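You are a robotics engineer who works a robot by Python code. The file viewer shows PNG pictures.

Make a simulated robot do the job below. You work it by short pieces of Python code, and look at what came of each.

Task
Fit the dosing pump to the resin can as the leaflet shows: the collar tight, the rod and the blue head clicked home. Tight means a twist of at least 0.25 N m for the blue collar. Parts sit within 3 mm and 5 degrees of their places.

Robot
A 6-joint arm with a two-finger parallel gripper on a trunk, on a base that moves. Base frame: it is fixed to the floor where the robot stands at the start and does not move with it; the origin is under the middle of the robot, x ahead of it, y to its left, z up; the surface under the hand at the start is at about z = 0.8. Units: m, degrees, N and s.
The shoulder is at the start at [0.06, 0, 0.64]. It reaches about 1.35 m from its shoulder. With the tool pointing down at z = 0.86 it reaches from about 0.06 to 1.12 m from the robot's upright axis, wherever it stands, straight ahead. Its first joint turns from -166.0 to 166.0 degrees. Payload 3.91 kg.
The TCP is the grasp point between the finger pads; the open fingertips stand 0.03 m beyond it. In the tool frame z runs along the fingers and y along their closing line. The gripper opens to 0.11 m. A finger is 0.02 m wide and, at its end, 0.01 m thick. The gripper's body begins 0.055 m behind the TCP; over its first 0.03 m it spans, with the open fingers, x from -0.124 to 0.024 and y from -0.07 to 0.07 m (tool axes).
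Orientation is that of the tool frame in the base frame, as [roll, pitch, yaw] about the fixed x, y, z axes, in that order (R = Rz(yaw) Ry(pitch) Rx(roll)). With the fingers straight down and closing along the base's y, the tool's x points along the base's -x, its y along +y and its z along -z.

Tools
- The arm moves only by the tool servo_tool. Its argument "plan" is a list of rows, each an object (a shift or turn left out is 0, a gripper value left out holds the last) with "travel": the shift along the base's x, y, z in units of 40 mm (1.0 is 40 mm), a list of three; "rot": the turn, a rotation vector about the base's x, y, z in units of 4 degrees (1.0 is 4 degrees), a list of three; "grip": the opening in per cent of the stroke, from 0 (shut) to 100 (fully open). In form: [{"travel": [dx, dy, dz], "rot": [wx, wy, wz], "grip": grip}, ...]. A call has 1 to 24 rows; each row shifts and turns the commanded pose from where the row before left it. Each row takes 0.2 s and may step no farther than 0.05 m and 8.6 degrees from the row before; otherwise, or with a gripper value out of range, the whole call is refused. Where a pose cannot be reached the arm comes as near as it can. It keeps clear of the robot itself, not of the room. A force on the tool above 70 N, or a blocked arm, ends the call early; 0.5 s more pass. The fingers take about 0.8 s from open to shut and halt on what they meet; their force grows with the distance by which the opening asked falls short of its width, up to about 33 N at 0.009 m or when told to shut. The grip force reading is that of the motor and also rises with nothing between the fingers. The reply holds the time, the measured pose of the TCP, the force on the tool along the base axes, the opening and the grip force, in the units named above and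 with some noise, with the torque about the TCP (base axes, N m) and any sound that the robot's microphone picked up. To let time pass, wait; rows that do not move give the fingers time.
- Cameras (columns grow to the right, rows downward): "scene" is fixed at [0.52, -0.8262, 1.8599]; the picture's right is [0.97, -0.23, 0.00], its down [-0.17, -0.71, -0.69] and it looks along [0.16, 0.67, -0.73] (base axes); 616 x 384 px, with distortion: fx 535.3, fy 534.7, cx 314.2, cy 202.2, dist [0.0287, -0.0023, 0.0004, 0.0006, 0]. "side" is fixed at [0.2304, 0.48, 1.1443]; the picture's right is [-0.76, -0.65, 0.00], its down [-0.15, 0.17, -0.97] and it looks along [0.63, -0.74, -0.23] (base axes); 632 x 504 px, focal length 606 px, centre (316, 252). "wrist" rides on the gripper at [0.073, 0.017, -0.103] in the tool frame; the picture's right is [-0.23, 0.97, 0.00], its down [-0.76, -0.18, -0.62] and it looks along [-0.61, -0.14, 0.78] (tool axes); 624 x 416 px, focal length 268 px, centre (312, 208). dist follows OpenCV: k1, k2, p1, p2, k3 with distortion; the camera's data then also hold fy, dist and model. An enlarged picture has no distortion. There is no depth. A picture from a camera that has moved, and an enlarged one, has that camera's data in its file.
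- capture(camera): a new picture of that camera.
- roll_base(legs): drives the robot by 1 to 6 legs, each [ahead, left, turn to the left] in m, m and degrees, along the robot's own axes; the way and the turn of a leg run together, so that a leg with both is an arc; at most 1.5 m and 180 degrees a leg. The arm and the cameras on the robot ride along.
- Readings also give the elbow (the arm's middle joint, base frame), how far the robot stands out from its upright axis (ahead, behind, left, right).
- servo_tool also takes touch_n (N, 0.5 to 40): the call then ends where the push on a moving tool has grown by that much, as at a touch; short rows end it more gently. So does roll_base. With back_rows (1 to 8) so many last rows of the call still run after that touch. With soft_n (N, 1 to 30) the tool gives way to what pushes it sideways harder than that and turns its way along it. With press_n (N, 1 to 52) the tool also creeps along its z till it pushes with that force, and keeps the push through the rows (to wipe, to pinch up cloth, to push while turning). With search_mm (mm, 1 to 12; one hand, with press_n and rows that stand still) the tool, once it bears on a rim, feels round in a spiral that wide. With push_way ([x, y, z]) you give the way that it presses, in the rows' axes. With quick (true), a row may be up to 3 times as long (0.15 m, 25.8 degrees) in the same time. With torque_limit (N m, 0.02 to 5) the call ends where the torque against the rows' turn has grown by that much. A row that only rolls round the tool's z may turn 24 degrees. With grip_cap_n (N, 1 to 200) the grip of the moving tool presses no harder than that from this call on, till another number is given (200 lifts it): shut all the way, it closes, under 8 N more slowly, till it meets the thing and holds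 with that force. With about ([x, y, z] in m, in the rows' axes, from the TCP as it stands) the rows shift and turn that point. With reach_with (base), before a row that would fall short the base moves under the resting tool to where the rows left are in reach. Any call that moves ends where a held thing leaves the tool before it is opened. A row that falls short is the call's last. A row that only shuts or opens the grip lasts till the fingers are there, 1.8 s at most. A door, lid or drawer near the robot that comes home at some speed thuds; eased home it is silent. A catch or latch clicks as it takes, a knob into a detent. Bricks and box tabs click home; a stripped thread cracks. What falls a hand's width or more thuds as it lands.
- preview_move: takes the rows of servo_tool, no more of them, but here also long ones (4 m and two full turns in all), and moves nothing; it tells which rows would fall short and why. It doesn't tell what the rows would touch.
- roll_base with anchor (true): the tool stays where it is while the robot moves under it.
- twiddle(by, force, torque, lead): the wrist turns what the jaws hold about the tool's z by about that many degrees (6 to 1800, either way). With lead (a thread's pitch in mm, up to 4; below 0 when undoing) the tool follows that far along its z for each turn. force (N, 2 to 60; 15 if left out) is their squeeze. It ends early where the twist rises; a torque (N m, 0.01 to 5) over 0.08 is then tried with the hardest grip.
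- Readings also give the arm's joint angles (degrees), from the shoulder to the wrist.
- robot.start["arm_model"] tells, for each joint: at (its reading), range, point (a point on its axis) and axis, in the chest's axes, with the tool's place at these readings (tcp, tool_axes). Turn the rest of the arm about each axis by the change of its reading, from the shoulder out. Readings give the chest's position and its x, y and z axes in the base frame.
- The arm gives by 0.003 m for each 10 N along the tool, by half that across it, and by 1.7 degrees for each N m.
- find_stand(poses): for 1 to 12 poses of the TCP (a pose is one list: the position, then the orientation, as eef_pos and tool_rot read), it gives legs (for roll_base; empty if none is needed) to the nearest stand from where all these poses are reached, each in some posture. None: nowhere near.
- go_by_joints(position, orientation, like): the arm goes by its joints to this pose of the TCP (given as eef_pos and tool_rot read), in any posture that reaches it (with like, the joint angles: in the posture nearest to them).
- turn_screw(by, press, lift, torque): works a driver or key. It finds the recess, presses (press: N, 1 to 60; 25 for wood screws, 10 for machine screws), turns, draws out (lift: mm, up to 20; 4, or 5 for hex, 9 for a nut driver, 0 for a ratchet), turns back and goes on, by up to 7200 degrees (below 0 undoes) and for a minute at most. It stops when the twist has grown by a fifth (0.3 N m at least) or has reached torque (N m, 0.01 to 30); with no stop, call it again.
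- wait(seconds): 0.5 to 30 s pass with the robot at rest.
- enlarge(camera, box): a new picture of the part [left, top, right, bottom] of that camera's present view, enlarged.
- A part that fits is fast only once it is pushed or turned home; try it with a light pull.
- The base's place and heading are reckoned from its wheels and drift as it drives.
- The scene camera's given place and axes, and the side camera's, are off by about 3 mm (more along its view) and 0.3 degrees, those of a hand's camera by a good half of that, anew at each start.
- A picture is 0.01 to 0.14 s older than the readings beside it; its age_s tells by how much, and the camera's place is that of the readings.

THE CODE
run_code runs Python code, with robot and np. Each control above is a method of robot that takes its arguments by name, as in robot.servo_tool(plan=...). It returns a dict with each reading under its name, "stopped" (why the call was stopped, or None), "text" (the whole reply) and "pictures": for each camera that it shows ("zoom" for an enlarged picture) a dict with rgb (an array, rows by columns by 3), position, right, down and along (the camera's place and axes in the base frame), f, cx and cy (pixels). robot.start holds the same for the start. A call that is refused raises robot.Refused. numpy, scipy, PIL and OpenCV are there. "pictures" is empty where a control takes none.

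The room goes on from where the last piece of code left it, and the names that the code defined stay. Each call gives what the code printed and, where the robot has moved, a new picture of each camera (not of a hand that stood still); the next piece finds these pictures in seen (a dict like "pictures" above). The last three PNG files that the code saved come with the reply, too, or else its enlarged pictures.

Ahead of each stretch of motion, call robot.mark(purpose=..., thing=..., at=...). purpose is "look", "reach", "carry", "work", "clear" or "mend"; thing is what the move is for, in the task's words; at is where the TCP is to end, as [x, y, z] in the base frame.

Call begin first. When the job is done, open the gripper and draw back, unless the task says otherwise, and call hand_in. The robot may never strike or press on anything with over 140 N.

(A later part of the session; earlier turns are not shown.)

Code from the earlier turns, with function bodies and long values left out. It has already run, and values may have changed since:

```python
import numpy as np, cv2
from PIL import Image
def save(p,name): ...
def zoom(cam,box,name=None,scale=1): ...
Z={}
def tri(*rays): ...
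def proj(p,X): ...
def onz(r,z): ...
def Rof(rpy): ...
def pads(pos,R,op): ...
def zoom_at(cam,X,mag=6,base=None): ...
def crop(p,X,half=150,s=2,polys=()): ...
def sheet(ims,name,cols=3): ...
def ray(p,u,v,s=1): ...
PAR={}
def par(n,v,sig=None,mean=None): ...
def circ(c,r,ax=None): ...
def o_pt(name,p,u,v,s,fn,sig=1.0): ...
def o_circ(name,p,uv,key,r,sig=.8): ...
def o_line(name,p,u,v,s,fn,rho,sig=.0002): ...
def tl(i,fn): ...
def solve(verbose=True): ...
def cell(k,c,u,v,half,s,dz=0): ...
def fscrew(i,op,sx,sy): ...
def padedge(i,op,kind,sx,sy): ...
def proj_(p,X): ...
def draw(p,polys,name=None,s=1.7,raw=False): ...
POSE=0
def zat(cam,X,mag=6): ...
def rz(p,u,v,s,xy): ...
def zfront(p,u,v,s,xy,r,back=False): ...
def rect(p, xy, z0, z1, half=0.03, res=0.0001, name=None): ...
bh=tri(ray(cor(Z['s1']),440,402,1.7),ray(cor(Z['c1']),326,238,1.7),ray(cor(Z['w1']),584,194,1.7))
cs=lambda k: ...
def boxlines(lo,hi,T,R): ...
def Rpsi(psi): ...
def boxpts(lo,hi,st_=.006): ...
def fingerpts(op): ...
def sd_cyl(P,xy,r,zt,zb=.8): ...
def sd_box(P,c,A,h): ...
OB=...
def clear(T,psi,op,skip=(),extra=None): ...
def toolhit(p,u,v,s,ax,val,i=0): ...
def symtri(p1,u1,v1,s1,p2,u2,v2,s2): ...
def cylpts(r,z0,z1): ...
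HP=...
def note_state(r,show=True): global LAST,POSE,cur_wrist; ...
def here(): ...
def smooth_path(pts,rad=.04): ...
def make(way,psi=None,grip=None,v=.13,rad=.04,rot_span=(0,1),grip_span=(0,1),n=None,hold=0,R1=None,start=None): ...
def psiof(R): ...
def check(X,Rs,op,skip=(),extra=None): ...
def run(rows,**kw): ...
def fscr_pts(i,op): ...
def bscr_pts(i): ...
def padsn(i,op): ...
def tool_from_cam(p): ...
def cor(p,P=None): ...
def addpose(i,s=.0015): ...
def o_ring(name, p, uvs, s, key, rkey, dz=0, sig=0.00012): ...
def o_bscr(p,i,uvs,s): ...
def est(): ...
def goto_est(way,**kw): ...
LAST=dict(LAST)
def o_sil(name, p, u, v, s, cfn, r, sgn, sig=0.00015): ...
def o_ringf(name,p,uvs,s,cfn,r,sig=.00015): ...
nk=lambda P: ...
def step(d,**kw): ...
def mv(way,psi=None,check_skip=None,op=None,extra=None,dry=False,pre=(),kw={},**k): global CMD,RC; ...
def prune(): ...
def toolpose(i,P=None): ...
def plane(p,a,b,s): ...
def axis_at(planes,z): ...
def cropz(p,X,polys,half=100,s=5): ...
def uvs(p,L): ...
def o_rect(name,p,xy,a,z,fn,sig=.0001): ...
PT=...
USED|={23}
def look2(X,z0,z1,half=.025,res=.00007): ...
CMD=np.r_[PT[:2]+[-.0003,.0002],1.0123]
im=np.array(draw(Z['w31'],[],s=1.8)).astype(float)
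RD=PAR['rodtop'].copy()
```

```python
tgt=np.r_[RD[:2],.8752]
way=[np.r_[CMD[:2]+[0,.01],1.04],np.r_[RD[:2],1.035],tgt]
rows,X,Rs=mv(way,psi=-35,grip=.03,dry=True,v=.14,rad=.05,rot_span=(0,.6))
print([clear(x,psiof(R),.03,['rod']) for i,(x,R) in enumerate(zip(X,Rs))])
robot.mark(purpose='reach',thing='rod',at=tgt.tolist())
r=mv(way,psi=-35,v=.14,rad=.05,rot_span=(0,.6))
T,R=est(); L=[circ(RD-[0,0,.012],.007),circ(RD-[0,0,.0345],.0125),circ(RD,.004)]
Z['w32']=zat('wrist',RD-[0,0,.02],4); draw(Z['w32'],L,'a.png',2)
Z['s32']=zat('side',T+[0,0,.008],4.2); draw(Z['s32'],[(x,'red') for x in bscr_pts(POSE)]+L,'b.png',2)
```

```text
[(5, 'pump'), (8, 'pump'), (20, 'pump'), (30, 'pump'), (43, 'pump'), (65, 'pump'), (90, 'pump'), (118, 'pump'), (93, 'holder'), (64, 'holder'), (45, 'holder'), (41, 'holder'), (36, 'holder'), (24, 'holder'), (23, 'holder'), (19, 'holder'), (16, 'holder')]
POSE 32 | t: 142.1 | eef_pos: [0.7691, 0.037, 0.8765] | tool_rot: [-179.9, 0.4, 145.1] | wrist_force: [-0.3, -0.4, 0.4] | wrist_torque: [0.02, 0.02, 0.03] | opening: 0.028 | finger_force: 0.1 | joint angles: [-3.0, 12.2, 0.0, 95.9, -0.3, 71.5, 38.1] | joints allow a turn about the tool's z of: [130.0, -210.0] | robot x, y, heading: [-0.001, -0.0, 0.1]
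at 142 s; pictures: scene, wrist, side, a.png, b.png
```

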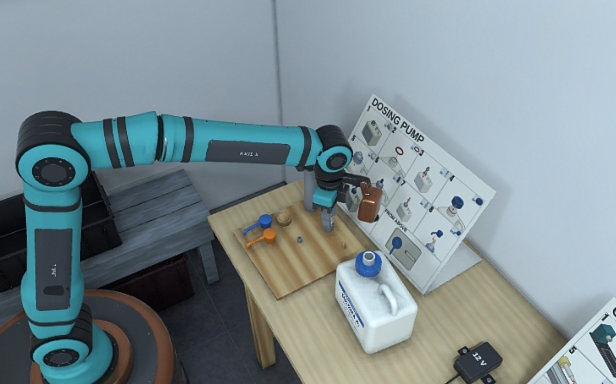

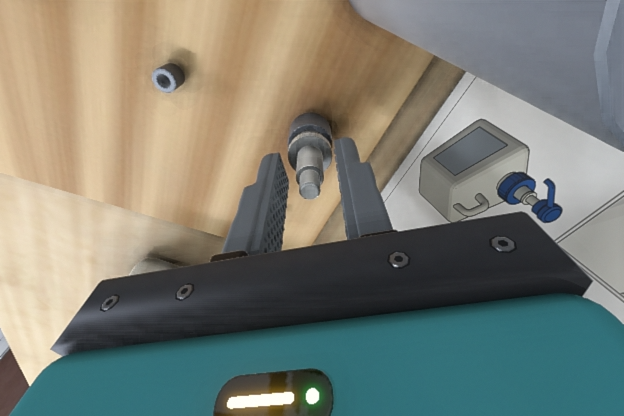

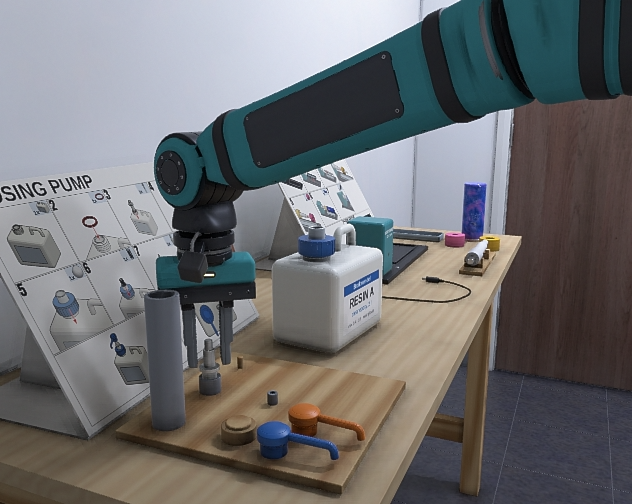

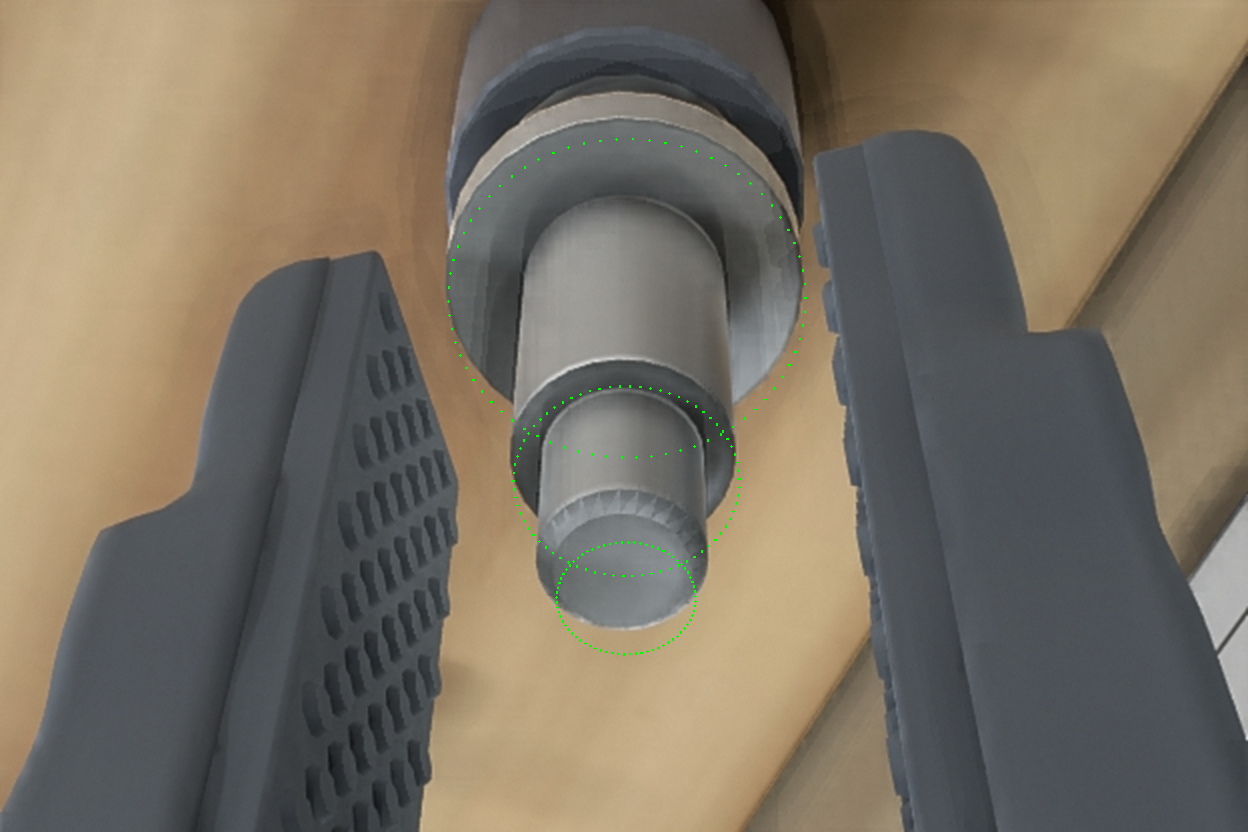

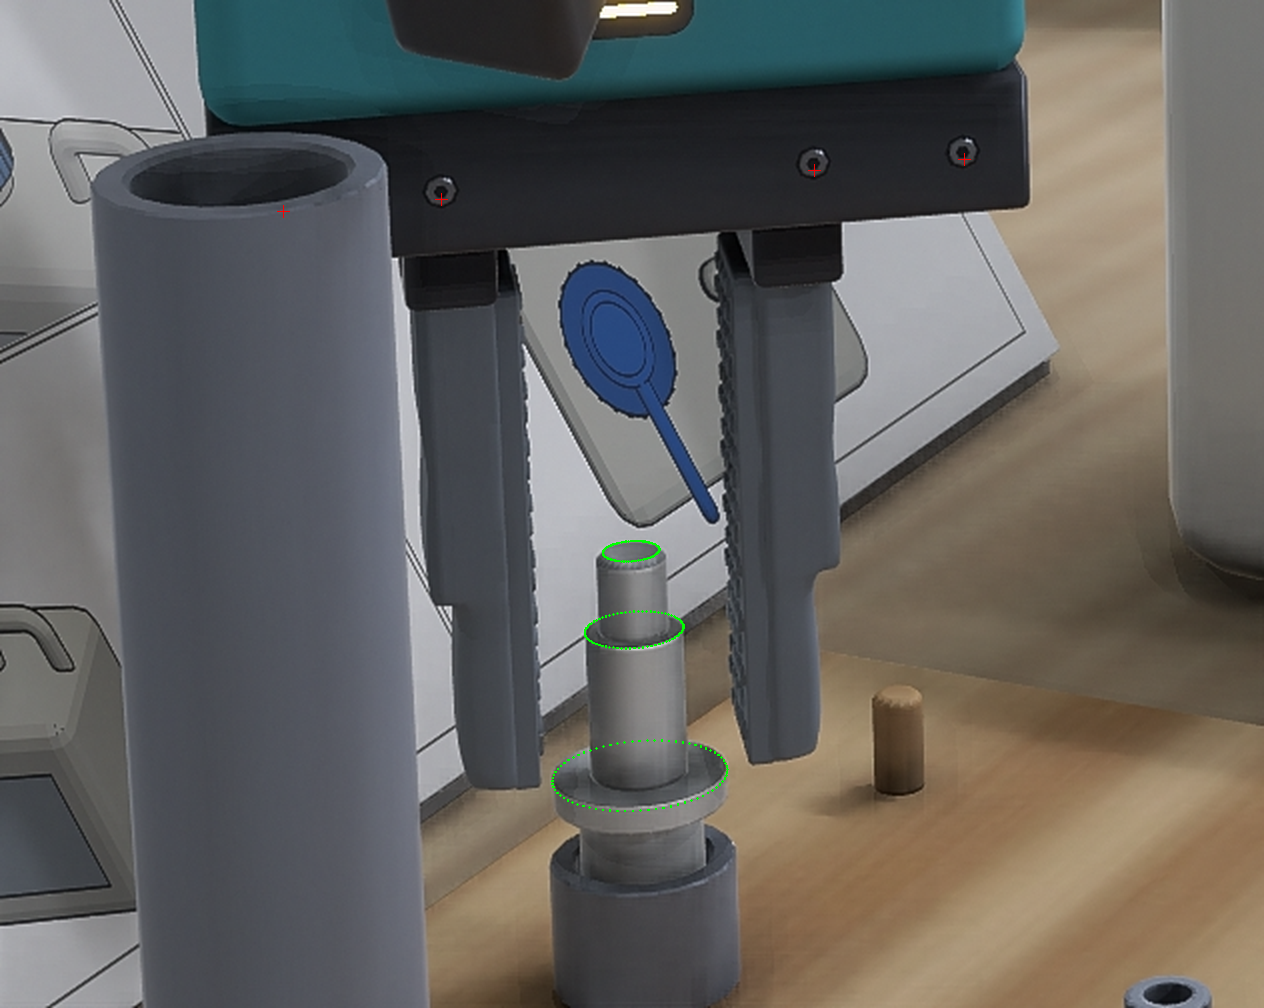

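```python
USED|={32}; prune()
o_bscr(Z['s32'],32,[None,(441,191),(814,163),(963,151)],2)
o_circ('r32',Z['w32'],np.array([622.5,570.5])/2,'rodtop',.004,sig=1)
o_ringf('r32b',Z['w32'],[(446,265),(803,265),(625,118)],2,lambda P:P['rodtop']-[0,0,.0345],.0125,sig=.0003)
solve(False); T,R=est(); RD=PAR['rodtop'].copy(); print('rod top in tool',R.T@(RD-T)*1000,T-CMD,RD)
```

```text
bad: []
cost 33.323658893559525 254
rod top in tool [ 1.3837  0.0988 -1.1113] [ 0.001  -0.0008  0.0007] [0.7671 0.0363 0.877 ]
at 142 s; pictures: none, as the robot has not moved
```

```python
d=np.array([-1.15,.7,-1.3]); CMD=T+d/1000
r=run([step(d,grip=.021/.11*100),{'grip':0}],grip_cap_n=200)
if .010<LAST['opening']<.015:
    del OB['rod']; PT=PAR['ptop2'].copy()
    tgt=np.r_[PT[:2],PT[2]+.0648+.004]
    robot.mark(purpose='carry',thing='rod',at=[*PT[:2],1.014])
    ex=circ([0,0,-.065],.009)
    r=mv([np.r_[CMD[:2],1.06],np.r_[tgt[:2],1.09],tgt],rad=.05,v=.13,check_skip=[],op=.014,extra=ex)
    T,R=est(); L=[circ(T+R@[0,0,.0321],.0125),circ(T+R@[0,0,-.0024],.004)]
    Z['w34']=zat('wrist',T-[0,0,.035],3.5); draw(Z['w34'],L+[(circ(PT,.0125),'red')],'a.png',2)
    look2(PT,.965,1.035)
```

```text
POSE 33 | t: 142.9 | eef_pos: [0.7674, 0.0373, 0.8743] | tool_rot: [-179.9, 0.4, 145.0] | wrist_force: [2.4, -0.7, 1.9] | wrist_torque: [-0.04, -0.17, 0.03] | opening: 0.0127 | finger_force: 32.7 | joint angles: [-3.1, 12.0, 0.0, 96.2, -0.4, 71.3, 38.3] | joints allow a turn about the tool's z of: [130.0, -210.0] | robot x, y, heading: [-0.001, -0.0, 0.1]
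clear ((4, 'pump'), 19, 20) rows 19
POSE 34 | t: 147.6 | eef_pos: [0.7913, -0.1957, 1.0455] | tool_rot: [-179.9, 0.2, 145.0] | wrist_force: [-0.3, 0.3, 0.9] | wrist_torque: [0.02, 0.03, 0.04] | opening: 0.0127 | finger_force: 32.9 | joint angles: [14.9, 15.6, 0.0, 73.2, -0.2, 90.7, 20.1] | joints allow a turn about the tool's z of: [150.0, -190.0] | robot x, y, heading: [-0.001, -0.0, 0.1]
at 148 s; pictures: scene, wrist, side, a.png, b.png
```

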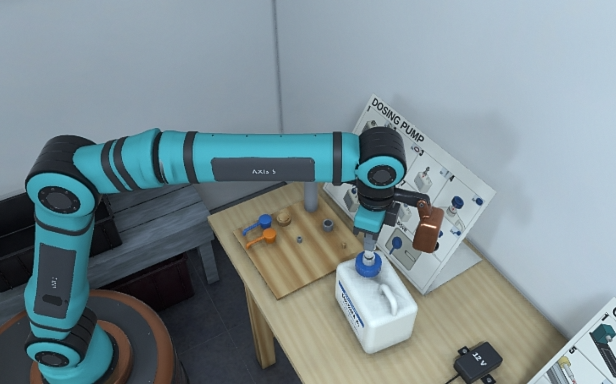

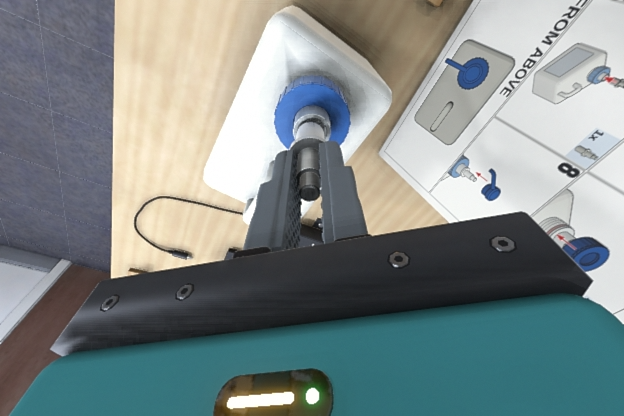

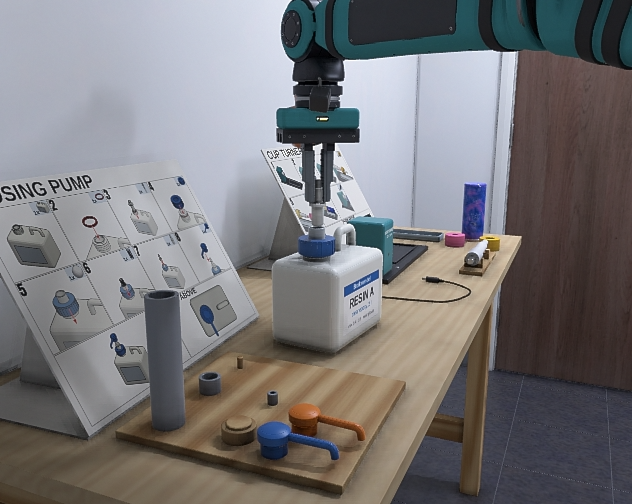

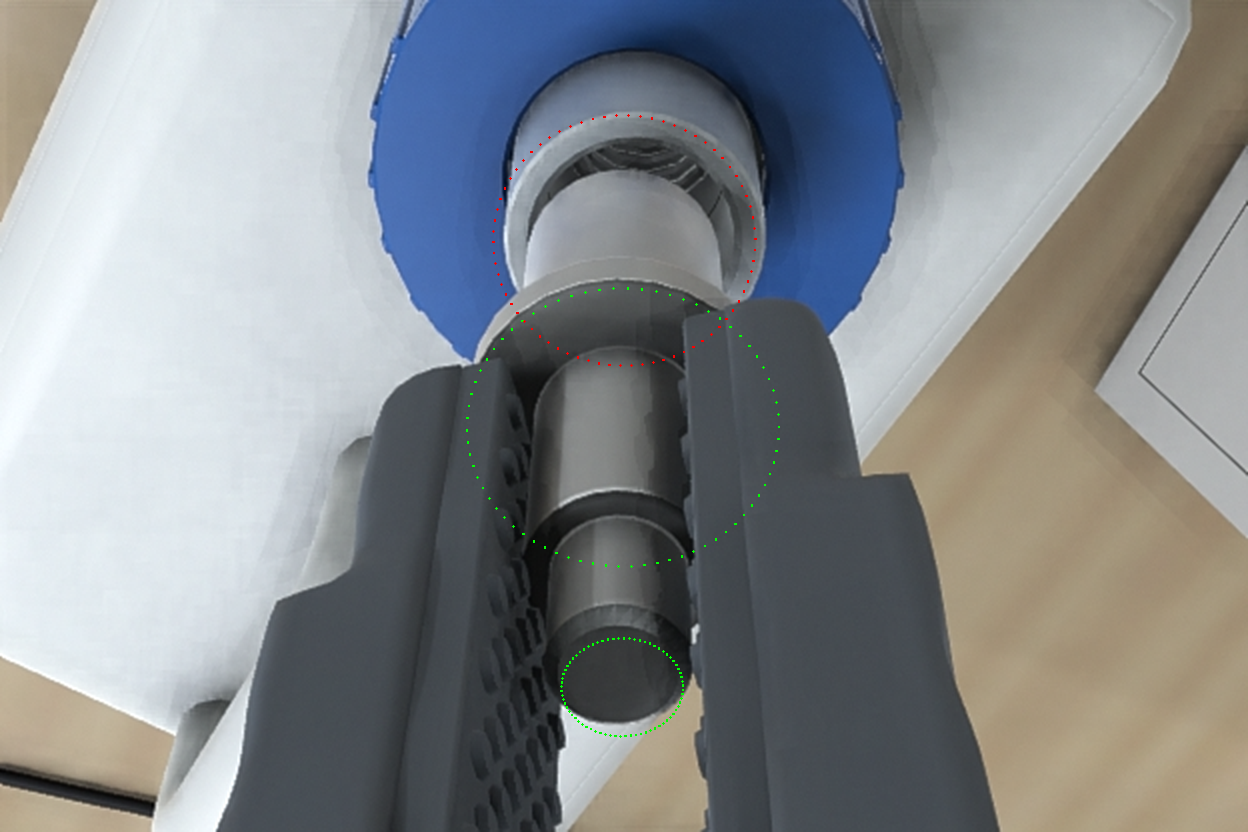

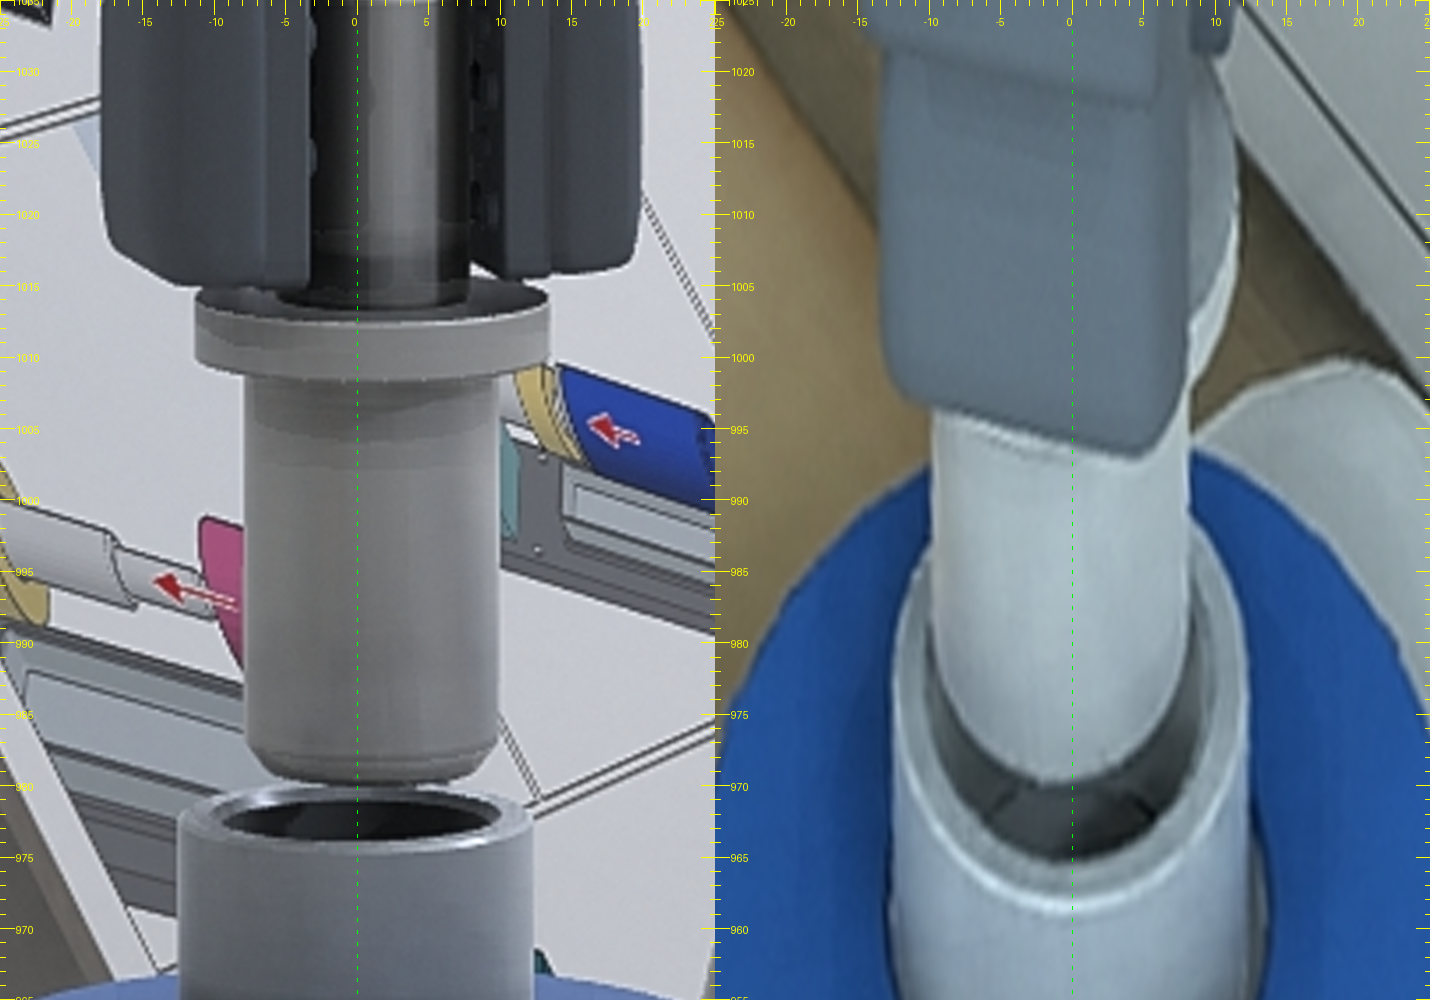

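```python
r=run([step([.8,0,-1.2]),step([0,0,-1.5]),step([0,0,-2]),step([0,0,-3]),step([0,0,-4])]+[step([0,0,-4])]*3+[step([0,0,-3]),step([0,0,-2]),step([0,0,-2]),step([0,0,-1.5]),step([0,0,-1]),step([0,0,-1])],touch_n=7)
look2(PT,.955,1.015)
```

```text
POSE 35 | t: 151.2 | eef_pos: [0.7913, -0.1939, 1.0125] | tool_rot: [-179.8, 0.3, 145.0] | wrist_force: [-0.1, -2.0, -2.4] | wrist_torque: [-0.08, 0.0, 0.01] | opening: 0.0127 | finger_force: 33.7 | joint angles: [14.8, 15.5, 0.0, 76.8, -0.3, 87.3, 20.2] | joints allow a turn about the tool's z of: [150.0, -190.0] | robot x, y, heading: [-0.001, -0.0, 0.1] | heard: snap | stopped in row 14: the force on the tool changed by as much as was asked; the commanded pose now lies on the row's line, as far along as the tool got
at 151 s; pictures: scene, wrist, side, b.png
```

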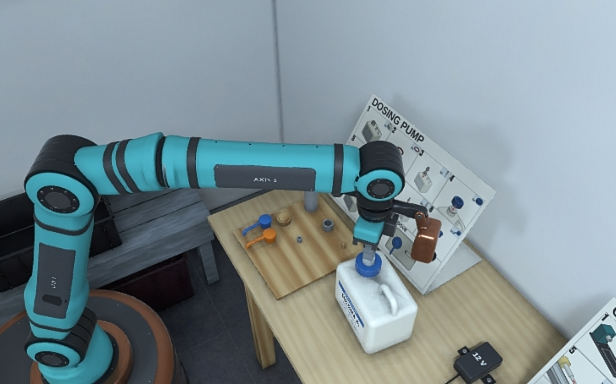

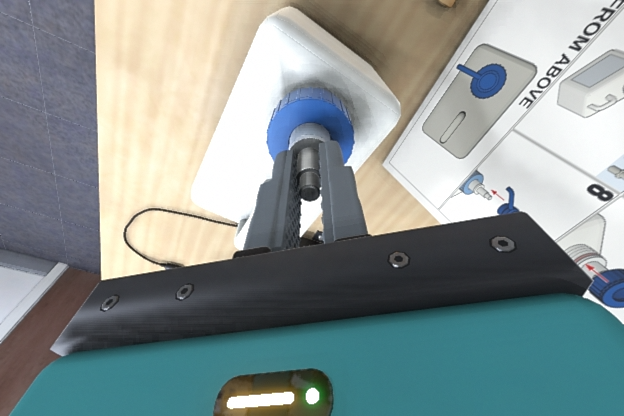

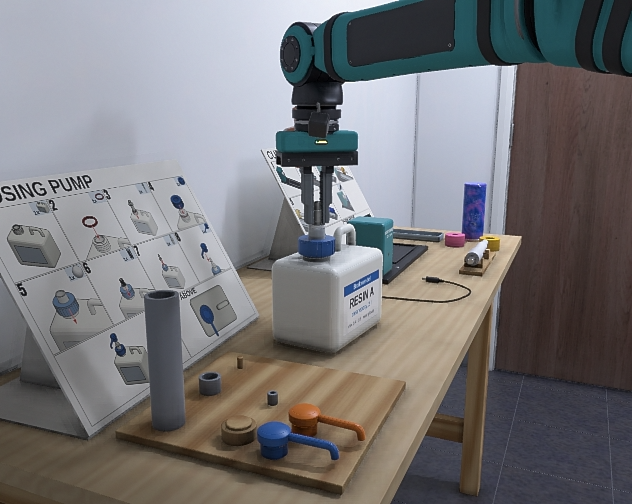

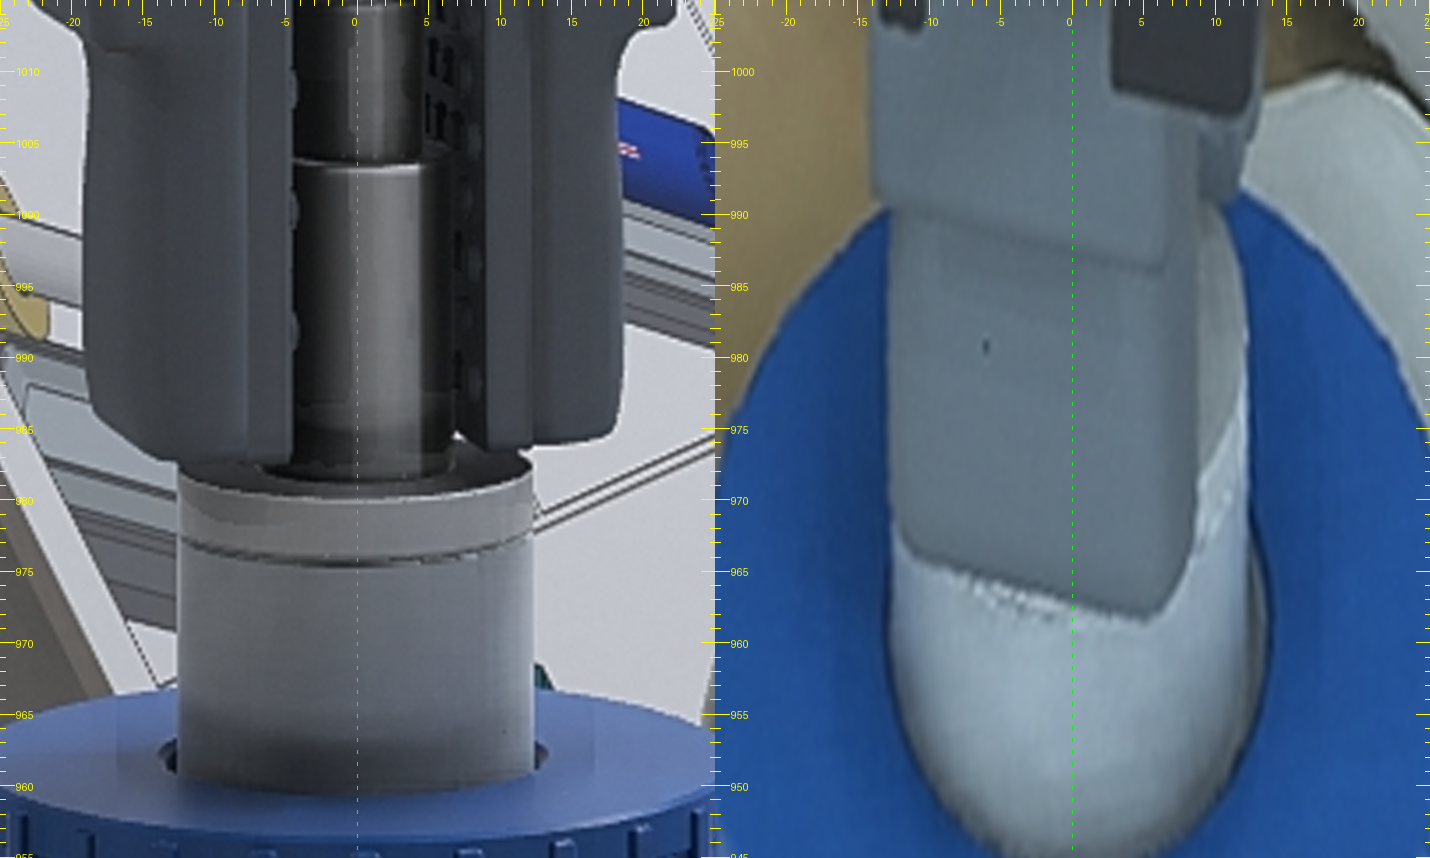

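```python
robot.mark(purpose='work',thing='rod',at=[*PT[:2],1.014])
r=run([step([0,-.2,.6]),step([0,0,.5]),step([0,0,0]),step([0,0,0]),step([0,0,0])])
look2(PT,.965,1.005)
```

```text
POSE 36 | t: 152.2 | eef_pos: [0.7912, -0.1939, 1.0125] | tool_rot: [-179.9, 0.3, 145.0] | wrist_force: [2.6, -2.9, -4.2] | mean force: [2.29, -2.58, -4.1] | wrist_torque: [-0.05, -0.05, -0.01] | opening: 0.0127 | finger_force: 32.9 | joint angles: [14.8, 15.4, 0.0, 76.9, -0.2, 87.2, 20.2] | joints allow a turn about the tool's z of: [150.0, -190.0] | robot x, y, heading: [-0.001, -0.0, 0.1]
at 152 s; pictures: scene, wrist, side, b.png
```

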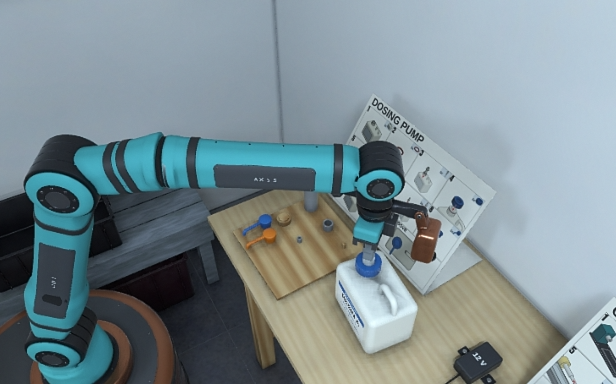

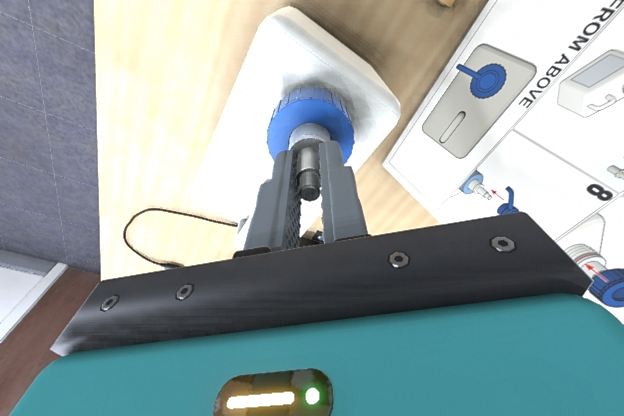

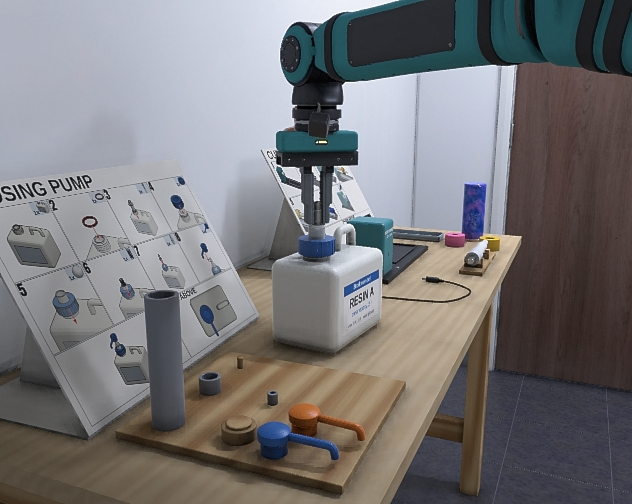

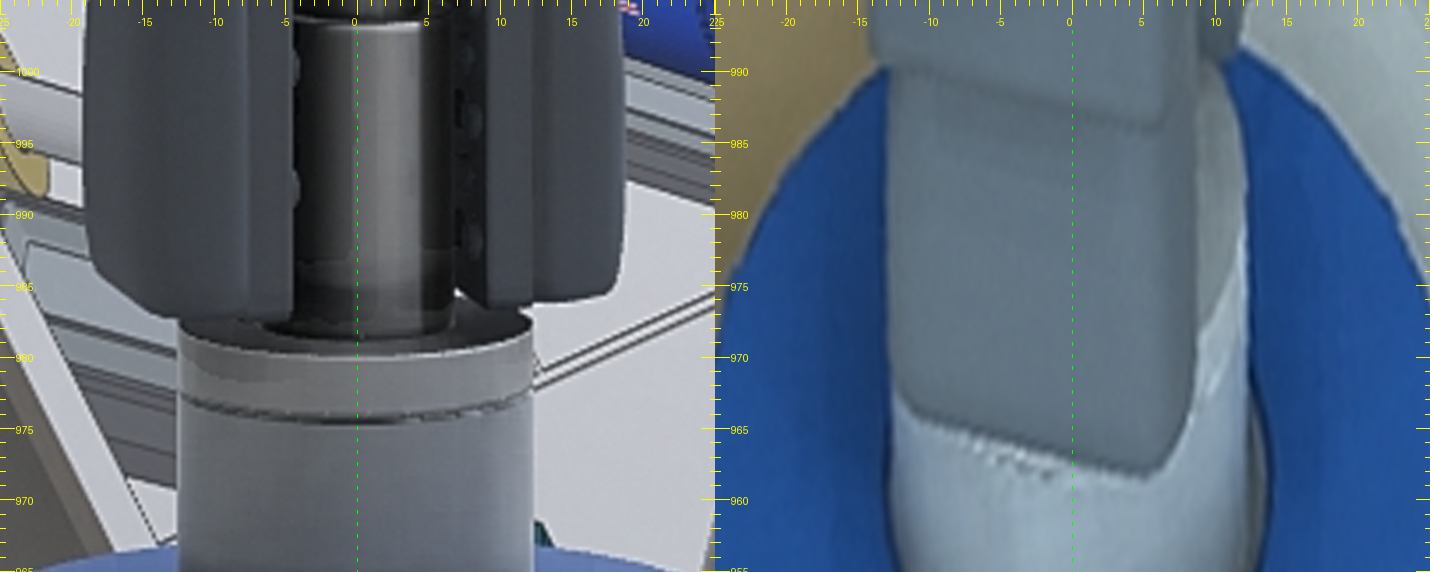

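```python
CMD=np.r_[PT[:2]+[-.0001,.0002],1.0145]; RC=Rpsi(-35)
OB['rod']=lambda P:sd_cyl(P,PT,.007,1.0165)
H=bh[0].copy(); tgt=np.r_[H[:2],.853]
way=[np.r_[CMD[:2],1.075],np.r_[H[:2],1.05],tgt]
rows,X,Rs=mv(way,psi=53,grip=.046,dry=True,v=.16,rad=.03,rot_span=(.1,.68),grip_span=(.05,1))
print(len(rows),[clear(x,psiof(R),.046 if i>4 else .028,['head']) for i,(x,R) in enumerate(zip(X,Rs))])
print(max(np.linalg.norm(q['rot'])*4 for q in rows),max(np.linalg.norm(q['travel'])*40 for q in rows))
print(robot.preview_move(plan=rows)['text'])
```

```text
24 [(7, 'pump'), (7, 'rod'), (7, 'rod'), (7, 'rod'), (21, 'rod'), (30, 'rod'), (43, 'rod'), (65, 'rod'), (91, 'rod'), (118, 'rod'), (131, 'holder'), (121, 'holder'), (119, 'holder'), (119, 'holder'), (109, 'holder'), (95, 'holder'), (81, 'holder'), (54, 'holder'), (33, 'holder'), (29, 'holder'), (21, 'orange'), (11, 'orange'), (7, 'pedestal'), (4, 'pedestal'), (4, 'pedestal')]
8.309316811463333 30.94544237508152
every row is in reach
at 152 s; pictures: scene, wrist, side
```

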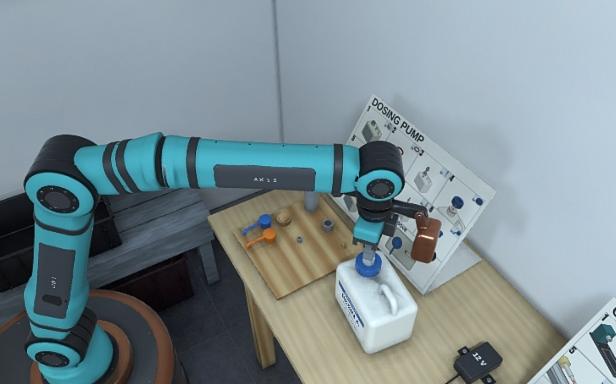

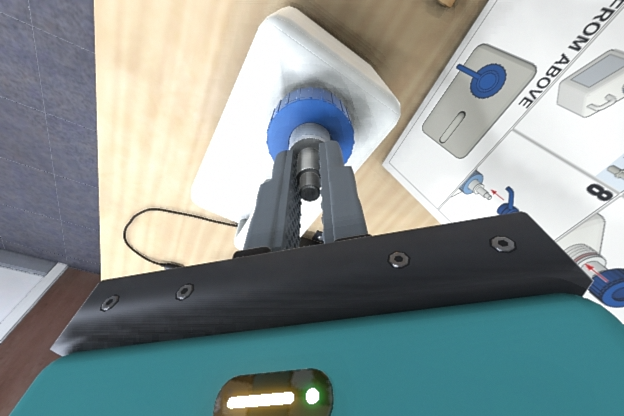

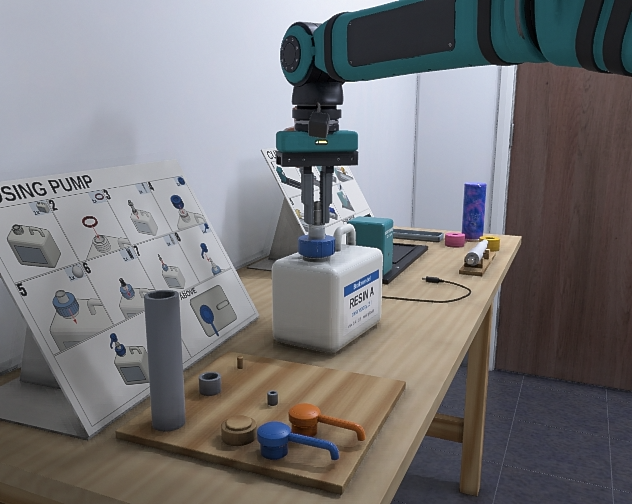

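```python
for a in(46,48,50,52):
    P=np.r_[H[:2],.854]+np.vstack([HP,fingerpts(.044)])@Rpsi(a).T
    print(a,{k:round(OB[k](P).min()*1000) for k in('orange','pedestal','holder')})
look2(H,.795,.85,.03,.00008)
Z['ch']=zat('scene',H+[-.025,-.01,-.005],6); draw(Z['ch'],[],'a.png',2)
Z['sh']=zat('side',H+[-.025,-.01,-.005],6); draw(Z['sh'],[],'c.png',1.6)
```

```text
46 {'orange': 7, 'pedestal': 8, 'holder': 15}
48 {'orange': 8, 'pedestal': 7, 'holder': 19}
50 {'orange': 9, 'pedestal': 5, 'holder': 23}
52 {'orange': 10, 'pedestal': 4, 'holder': 27}
at 152 s; pictures: b.png, a.png, c.png
```

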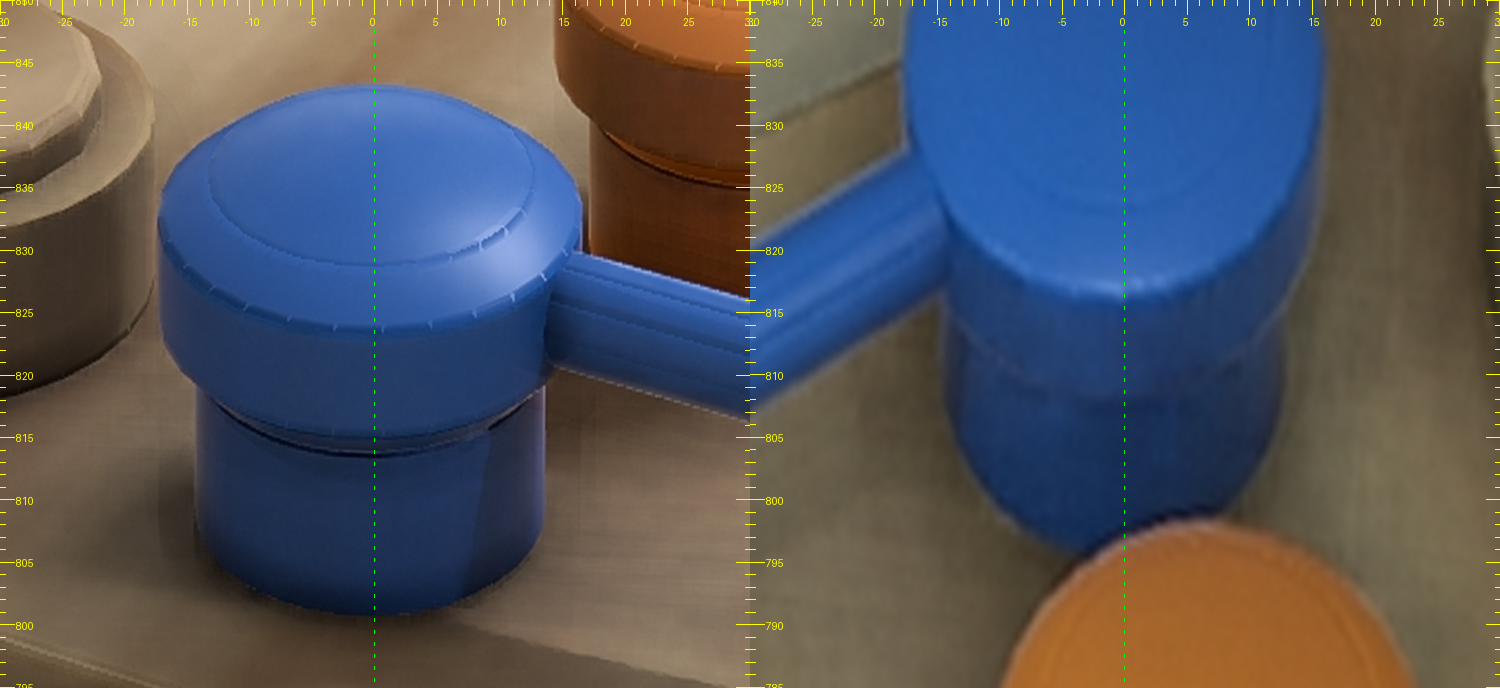

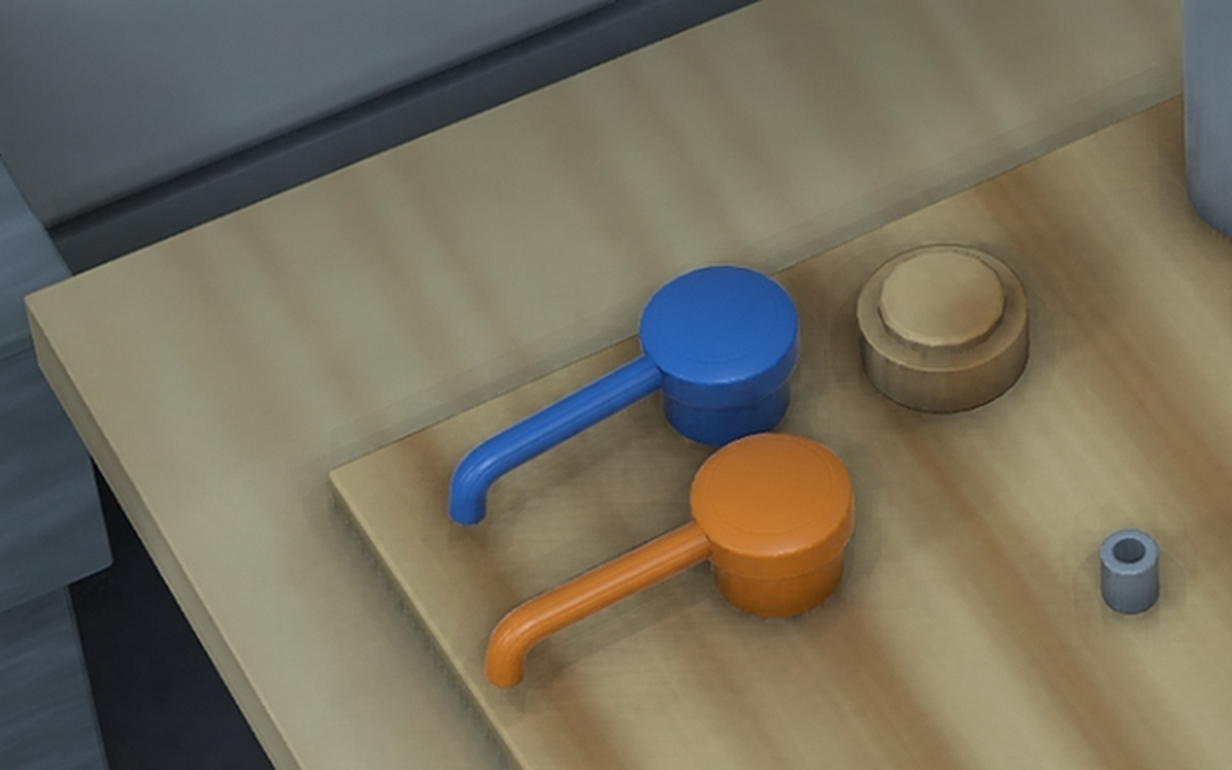

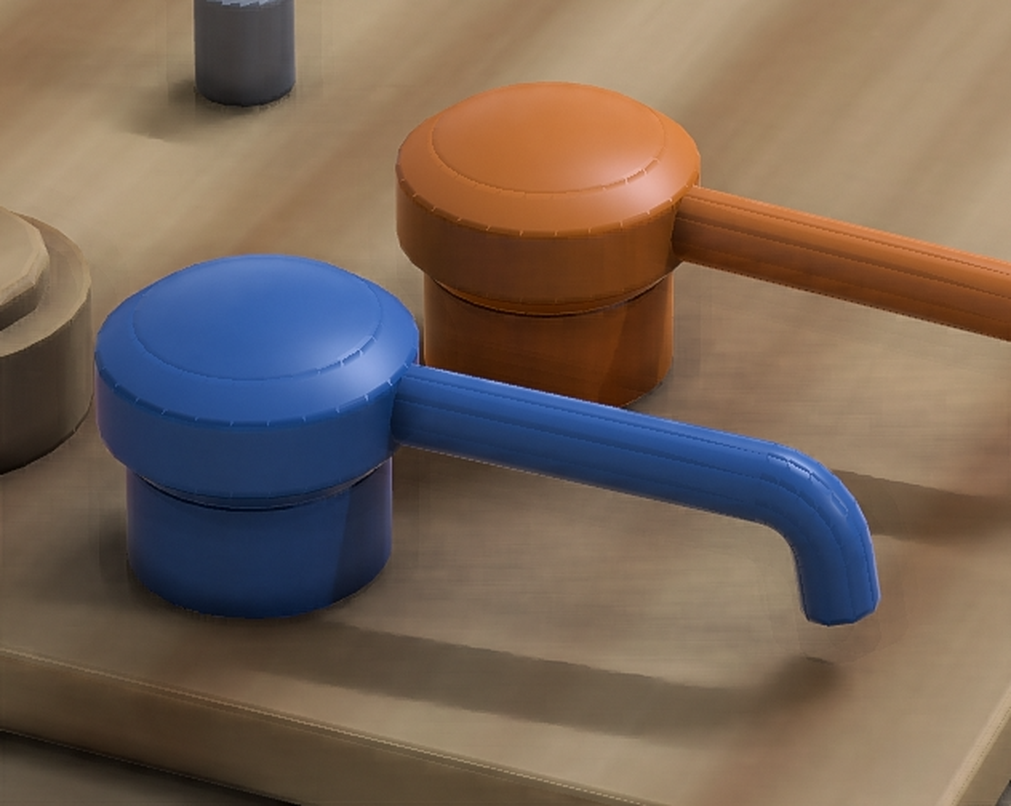

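```python
H=bh[0]+[-.00064,.0011,0]; tgt=np.r_[H[:2],.8527]
way=[np.r_[CMD[:2],1.075],np.r_[H[:2],1.05],tgt]
robot.mark(purpose='clear',thing='rod',at=[*CMD[:2],1.06])
r=run([{'grip':.028/.11*100}])
robot.mark(purpose='reach',thing='blue head',at=tgt.tolist())
r=mv(way,psi=47,grip=.044,v=.16,rad=.03,rot_span=(.1,.68),grip_span=(.05,1))
T,R=est(); L=[circ(np.r_[H[:2],.833],.017),circ(np.r_[H[:2],.8362],.013)]
Z['w38']=zat('wrist',H+[-.012,-.005,-.005],2.2); draw(Z['w38'],L,'a.png',2)
Z['s38']=zat('side',T+[0,0,.015],3.8); draw(Z['s38'],[(x,'red') for x in bscr_pts(POSE)+fscr_pts(POSE,.044)]+L+padsn(POSE,LAST['opening']),'b.png',2)
look2(PT,.97,1.025)
import shutil; shutil.move('b.png','c.png'); draw(Z['s38'],[(x,'red') for x in bscr_pts(POSE)+fscr_pts(POSE,.044)]+L+padsn(POSE,LAST['opening']),'b.png',2);
```

```text
POSE 37 | t: 153.7 | eef_pos: [0.7918, -0.1935, 1.0121] | tool_rot: [-179.8, 0.2, 145.0] | wrist_force: [0.2, -0.1, -0.6] | mean force: [-0.2, -0.37, -0.59] | wrist_torque: [-0.02, -0.02, -0.01] | opening: 0.0284 | finger_force: 0.1 | joint angles: [14.8, 15.6, 0.0, 76.8, -0.2, 87.4, 20.2] | joints allow a turn about the tool's z of: [150.0, -190.0] | robot x, y, heading: [-0.001, -0.0, 0.1]
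POSE 38 | t: 159.4 | eef_pos: [0.6132, 0.0858, 0.8547] | tool_rot: [179.9, 0.1, -132.8] | wrist_force: [-0.4, -0.7, 0.8] | wrist_torque: [0.02, 0.0, 0.01] | opening: 0.0444 | finger_force: 0.1 | joint angles: [-8.7, -1.1, 0.0, 114.1, 0.3, 66.7, -38.6] | joints allow a turn about the tool's z of: [210.0, -130.0] | robot x, y, heading: [-0.001, -0.0, 0.1]
at 159 s; pictures: scene, wrist, side, a.png, c.png, b.png
```

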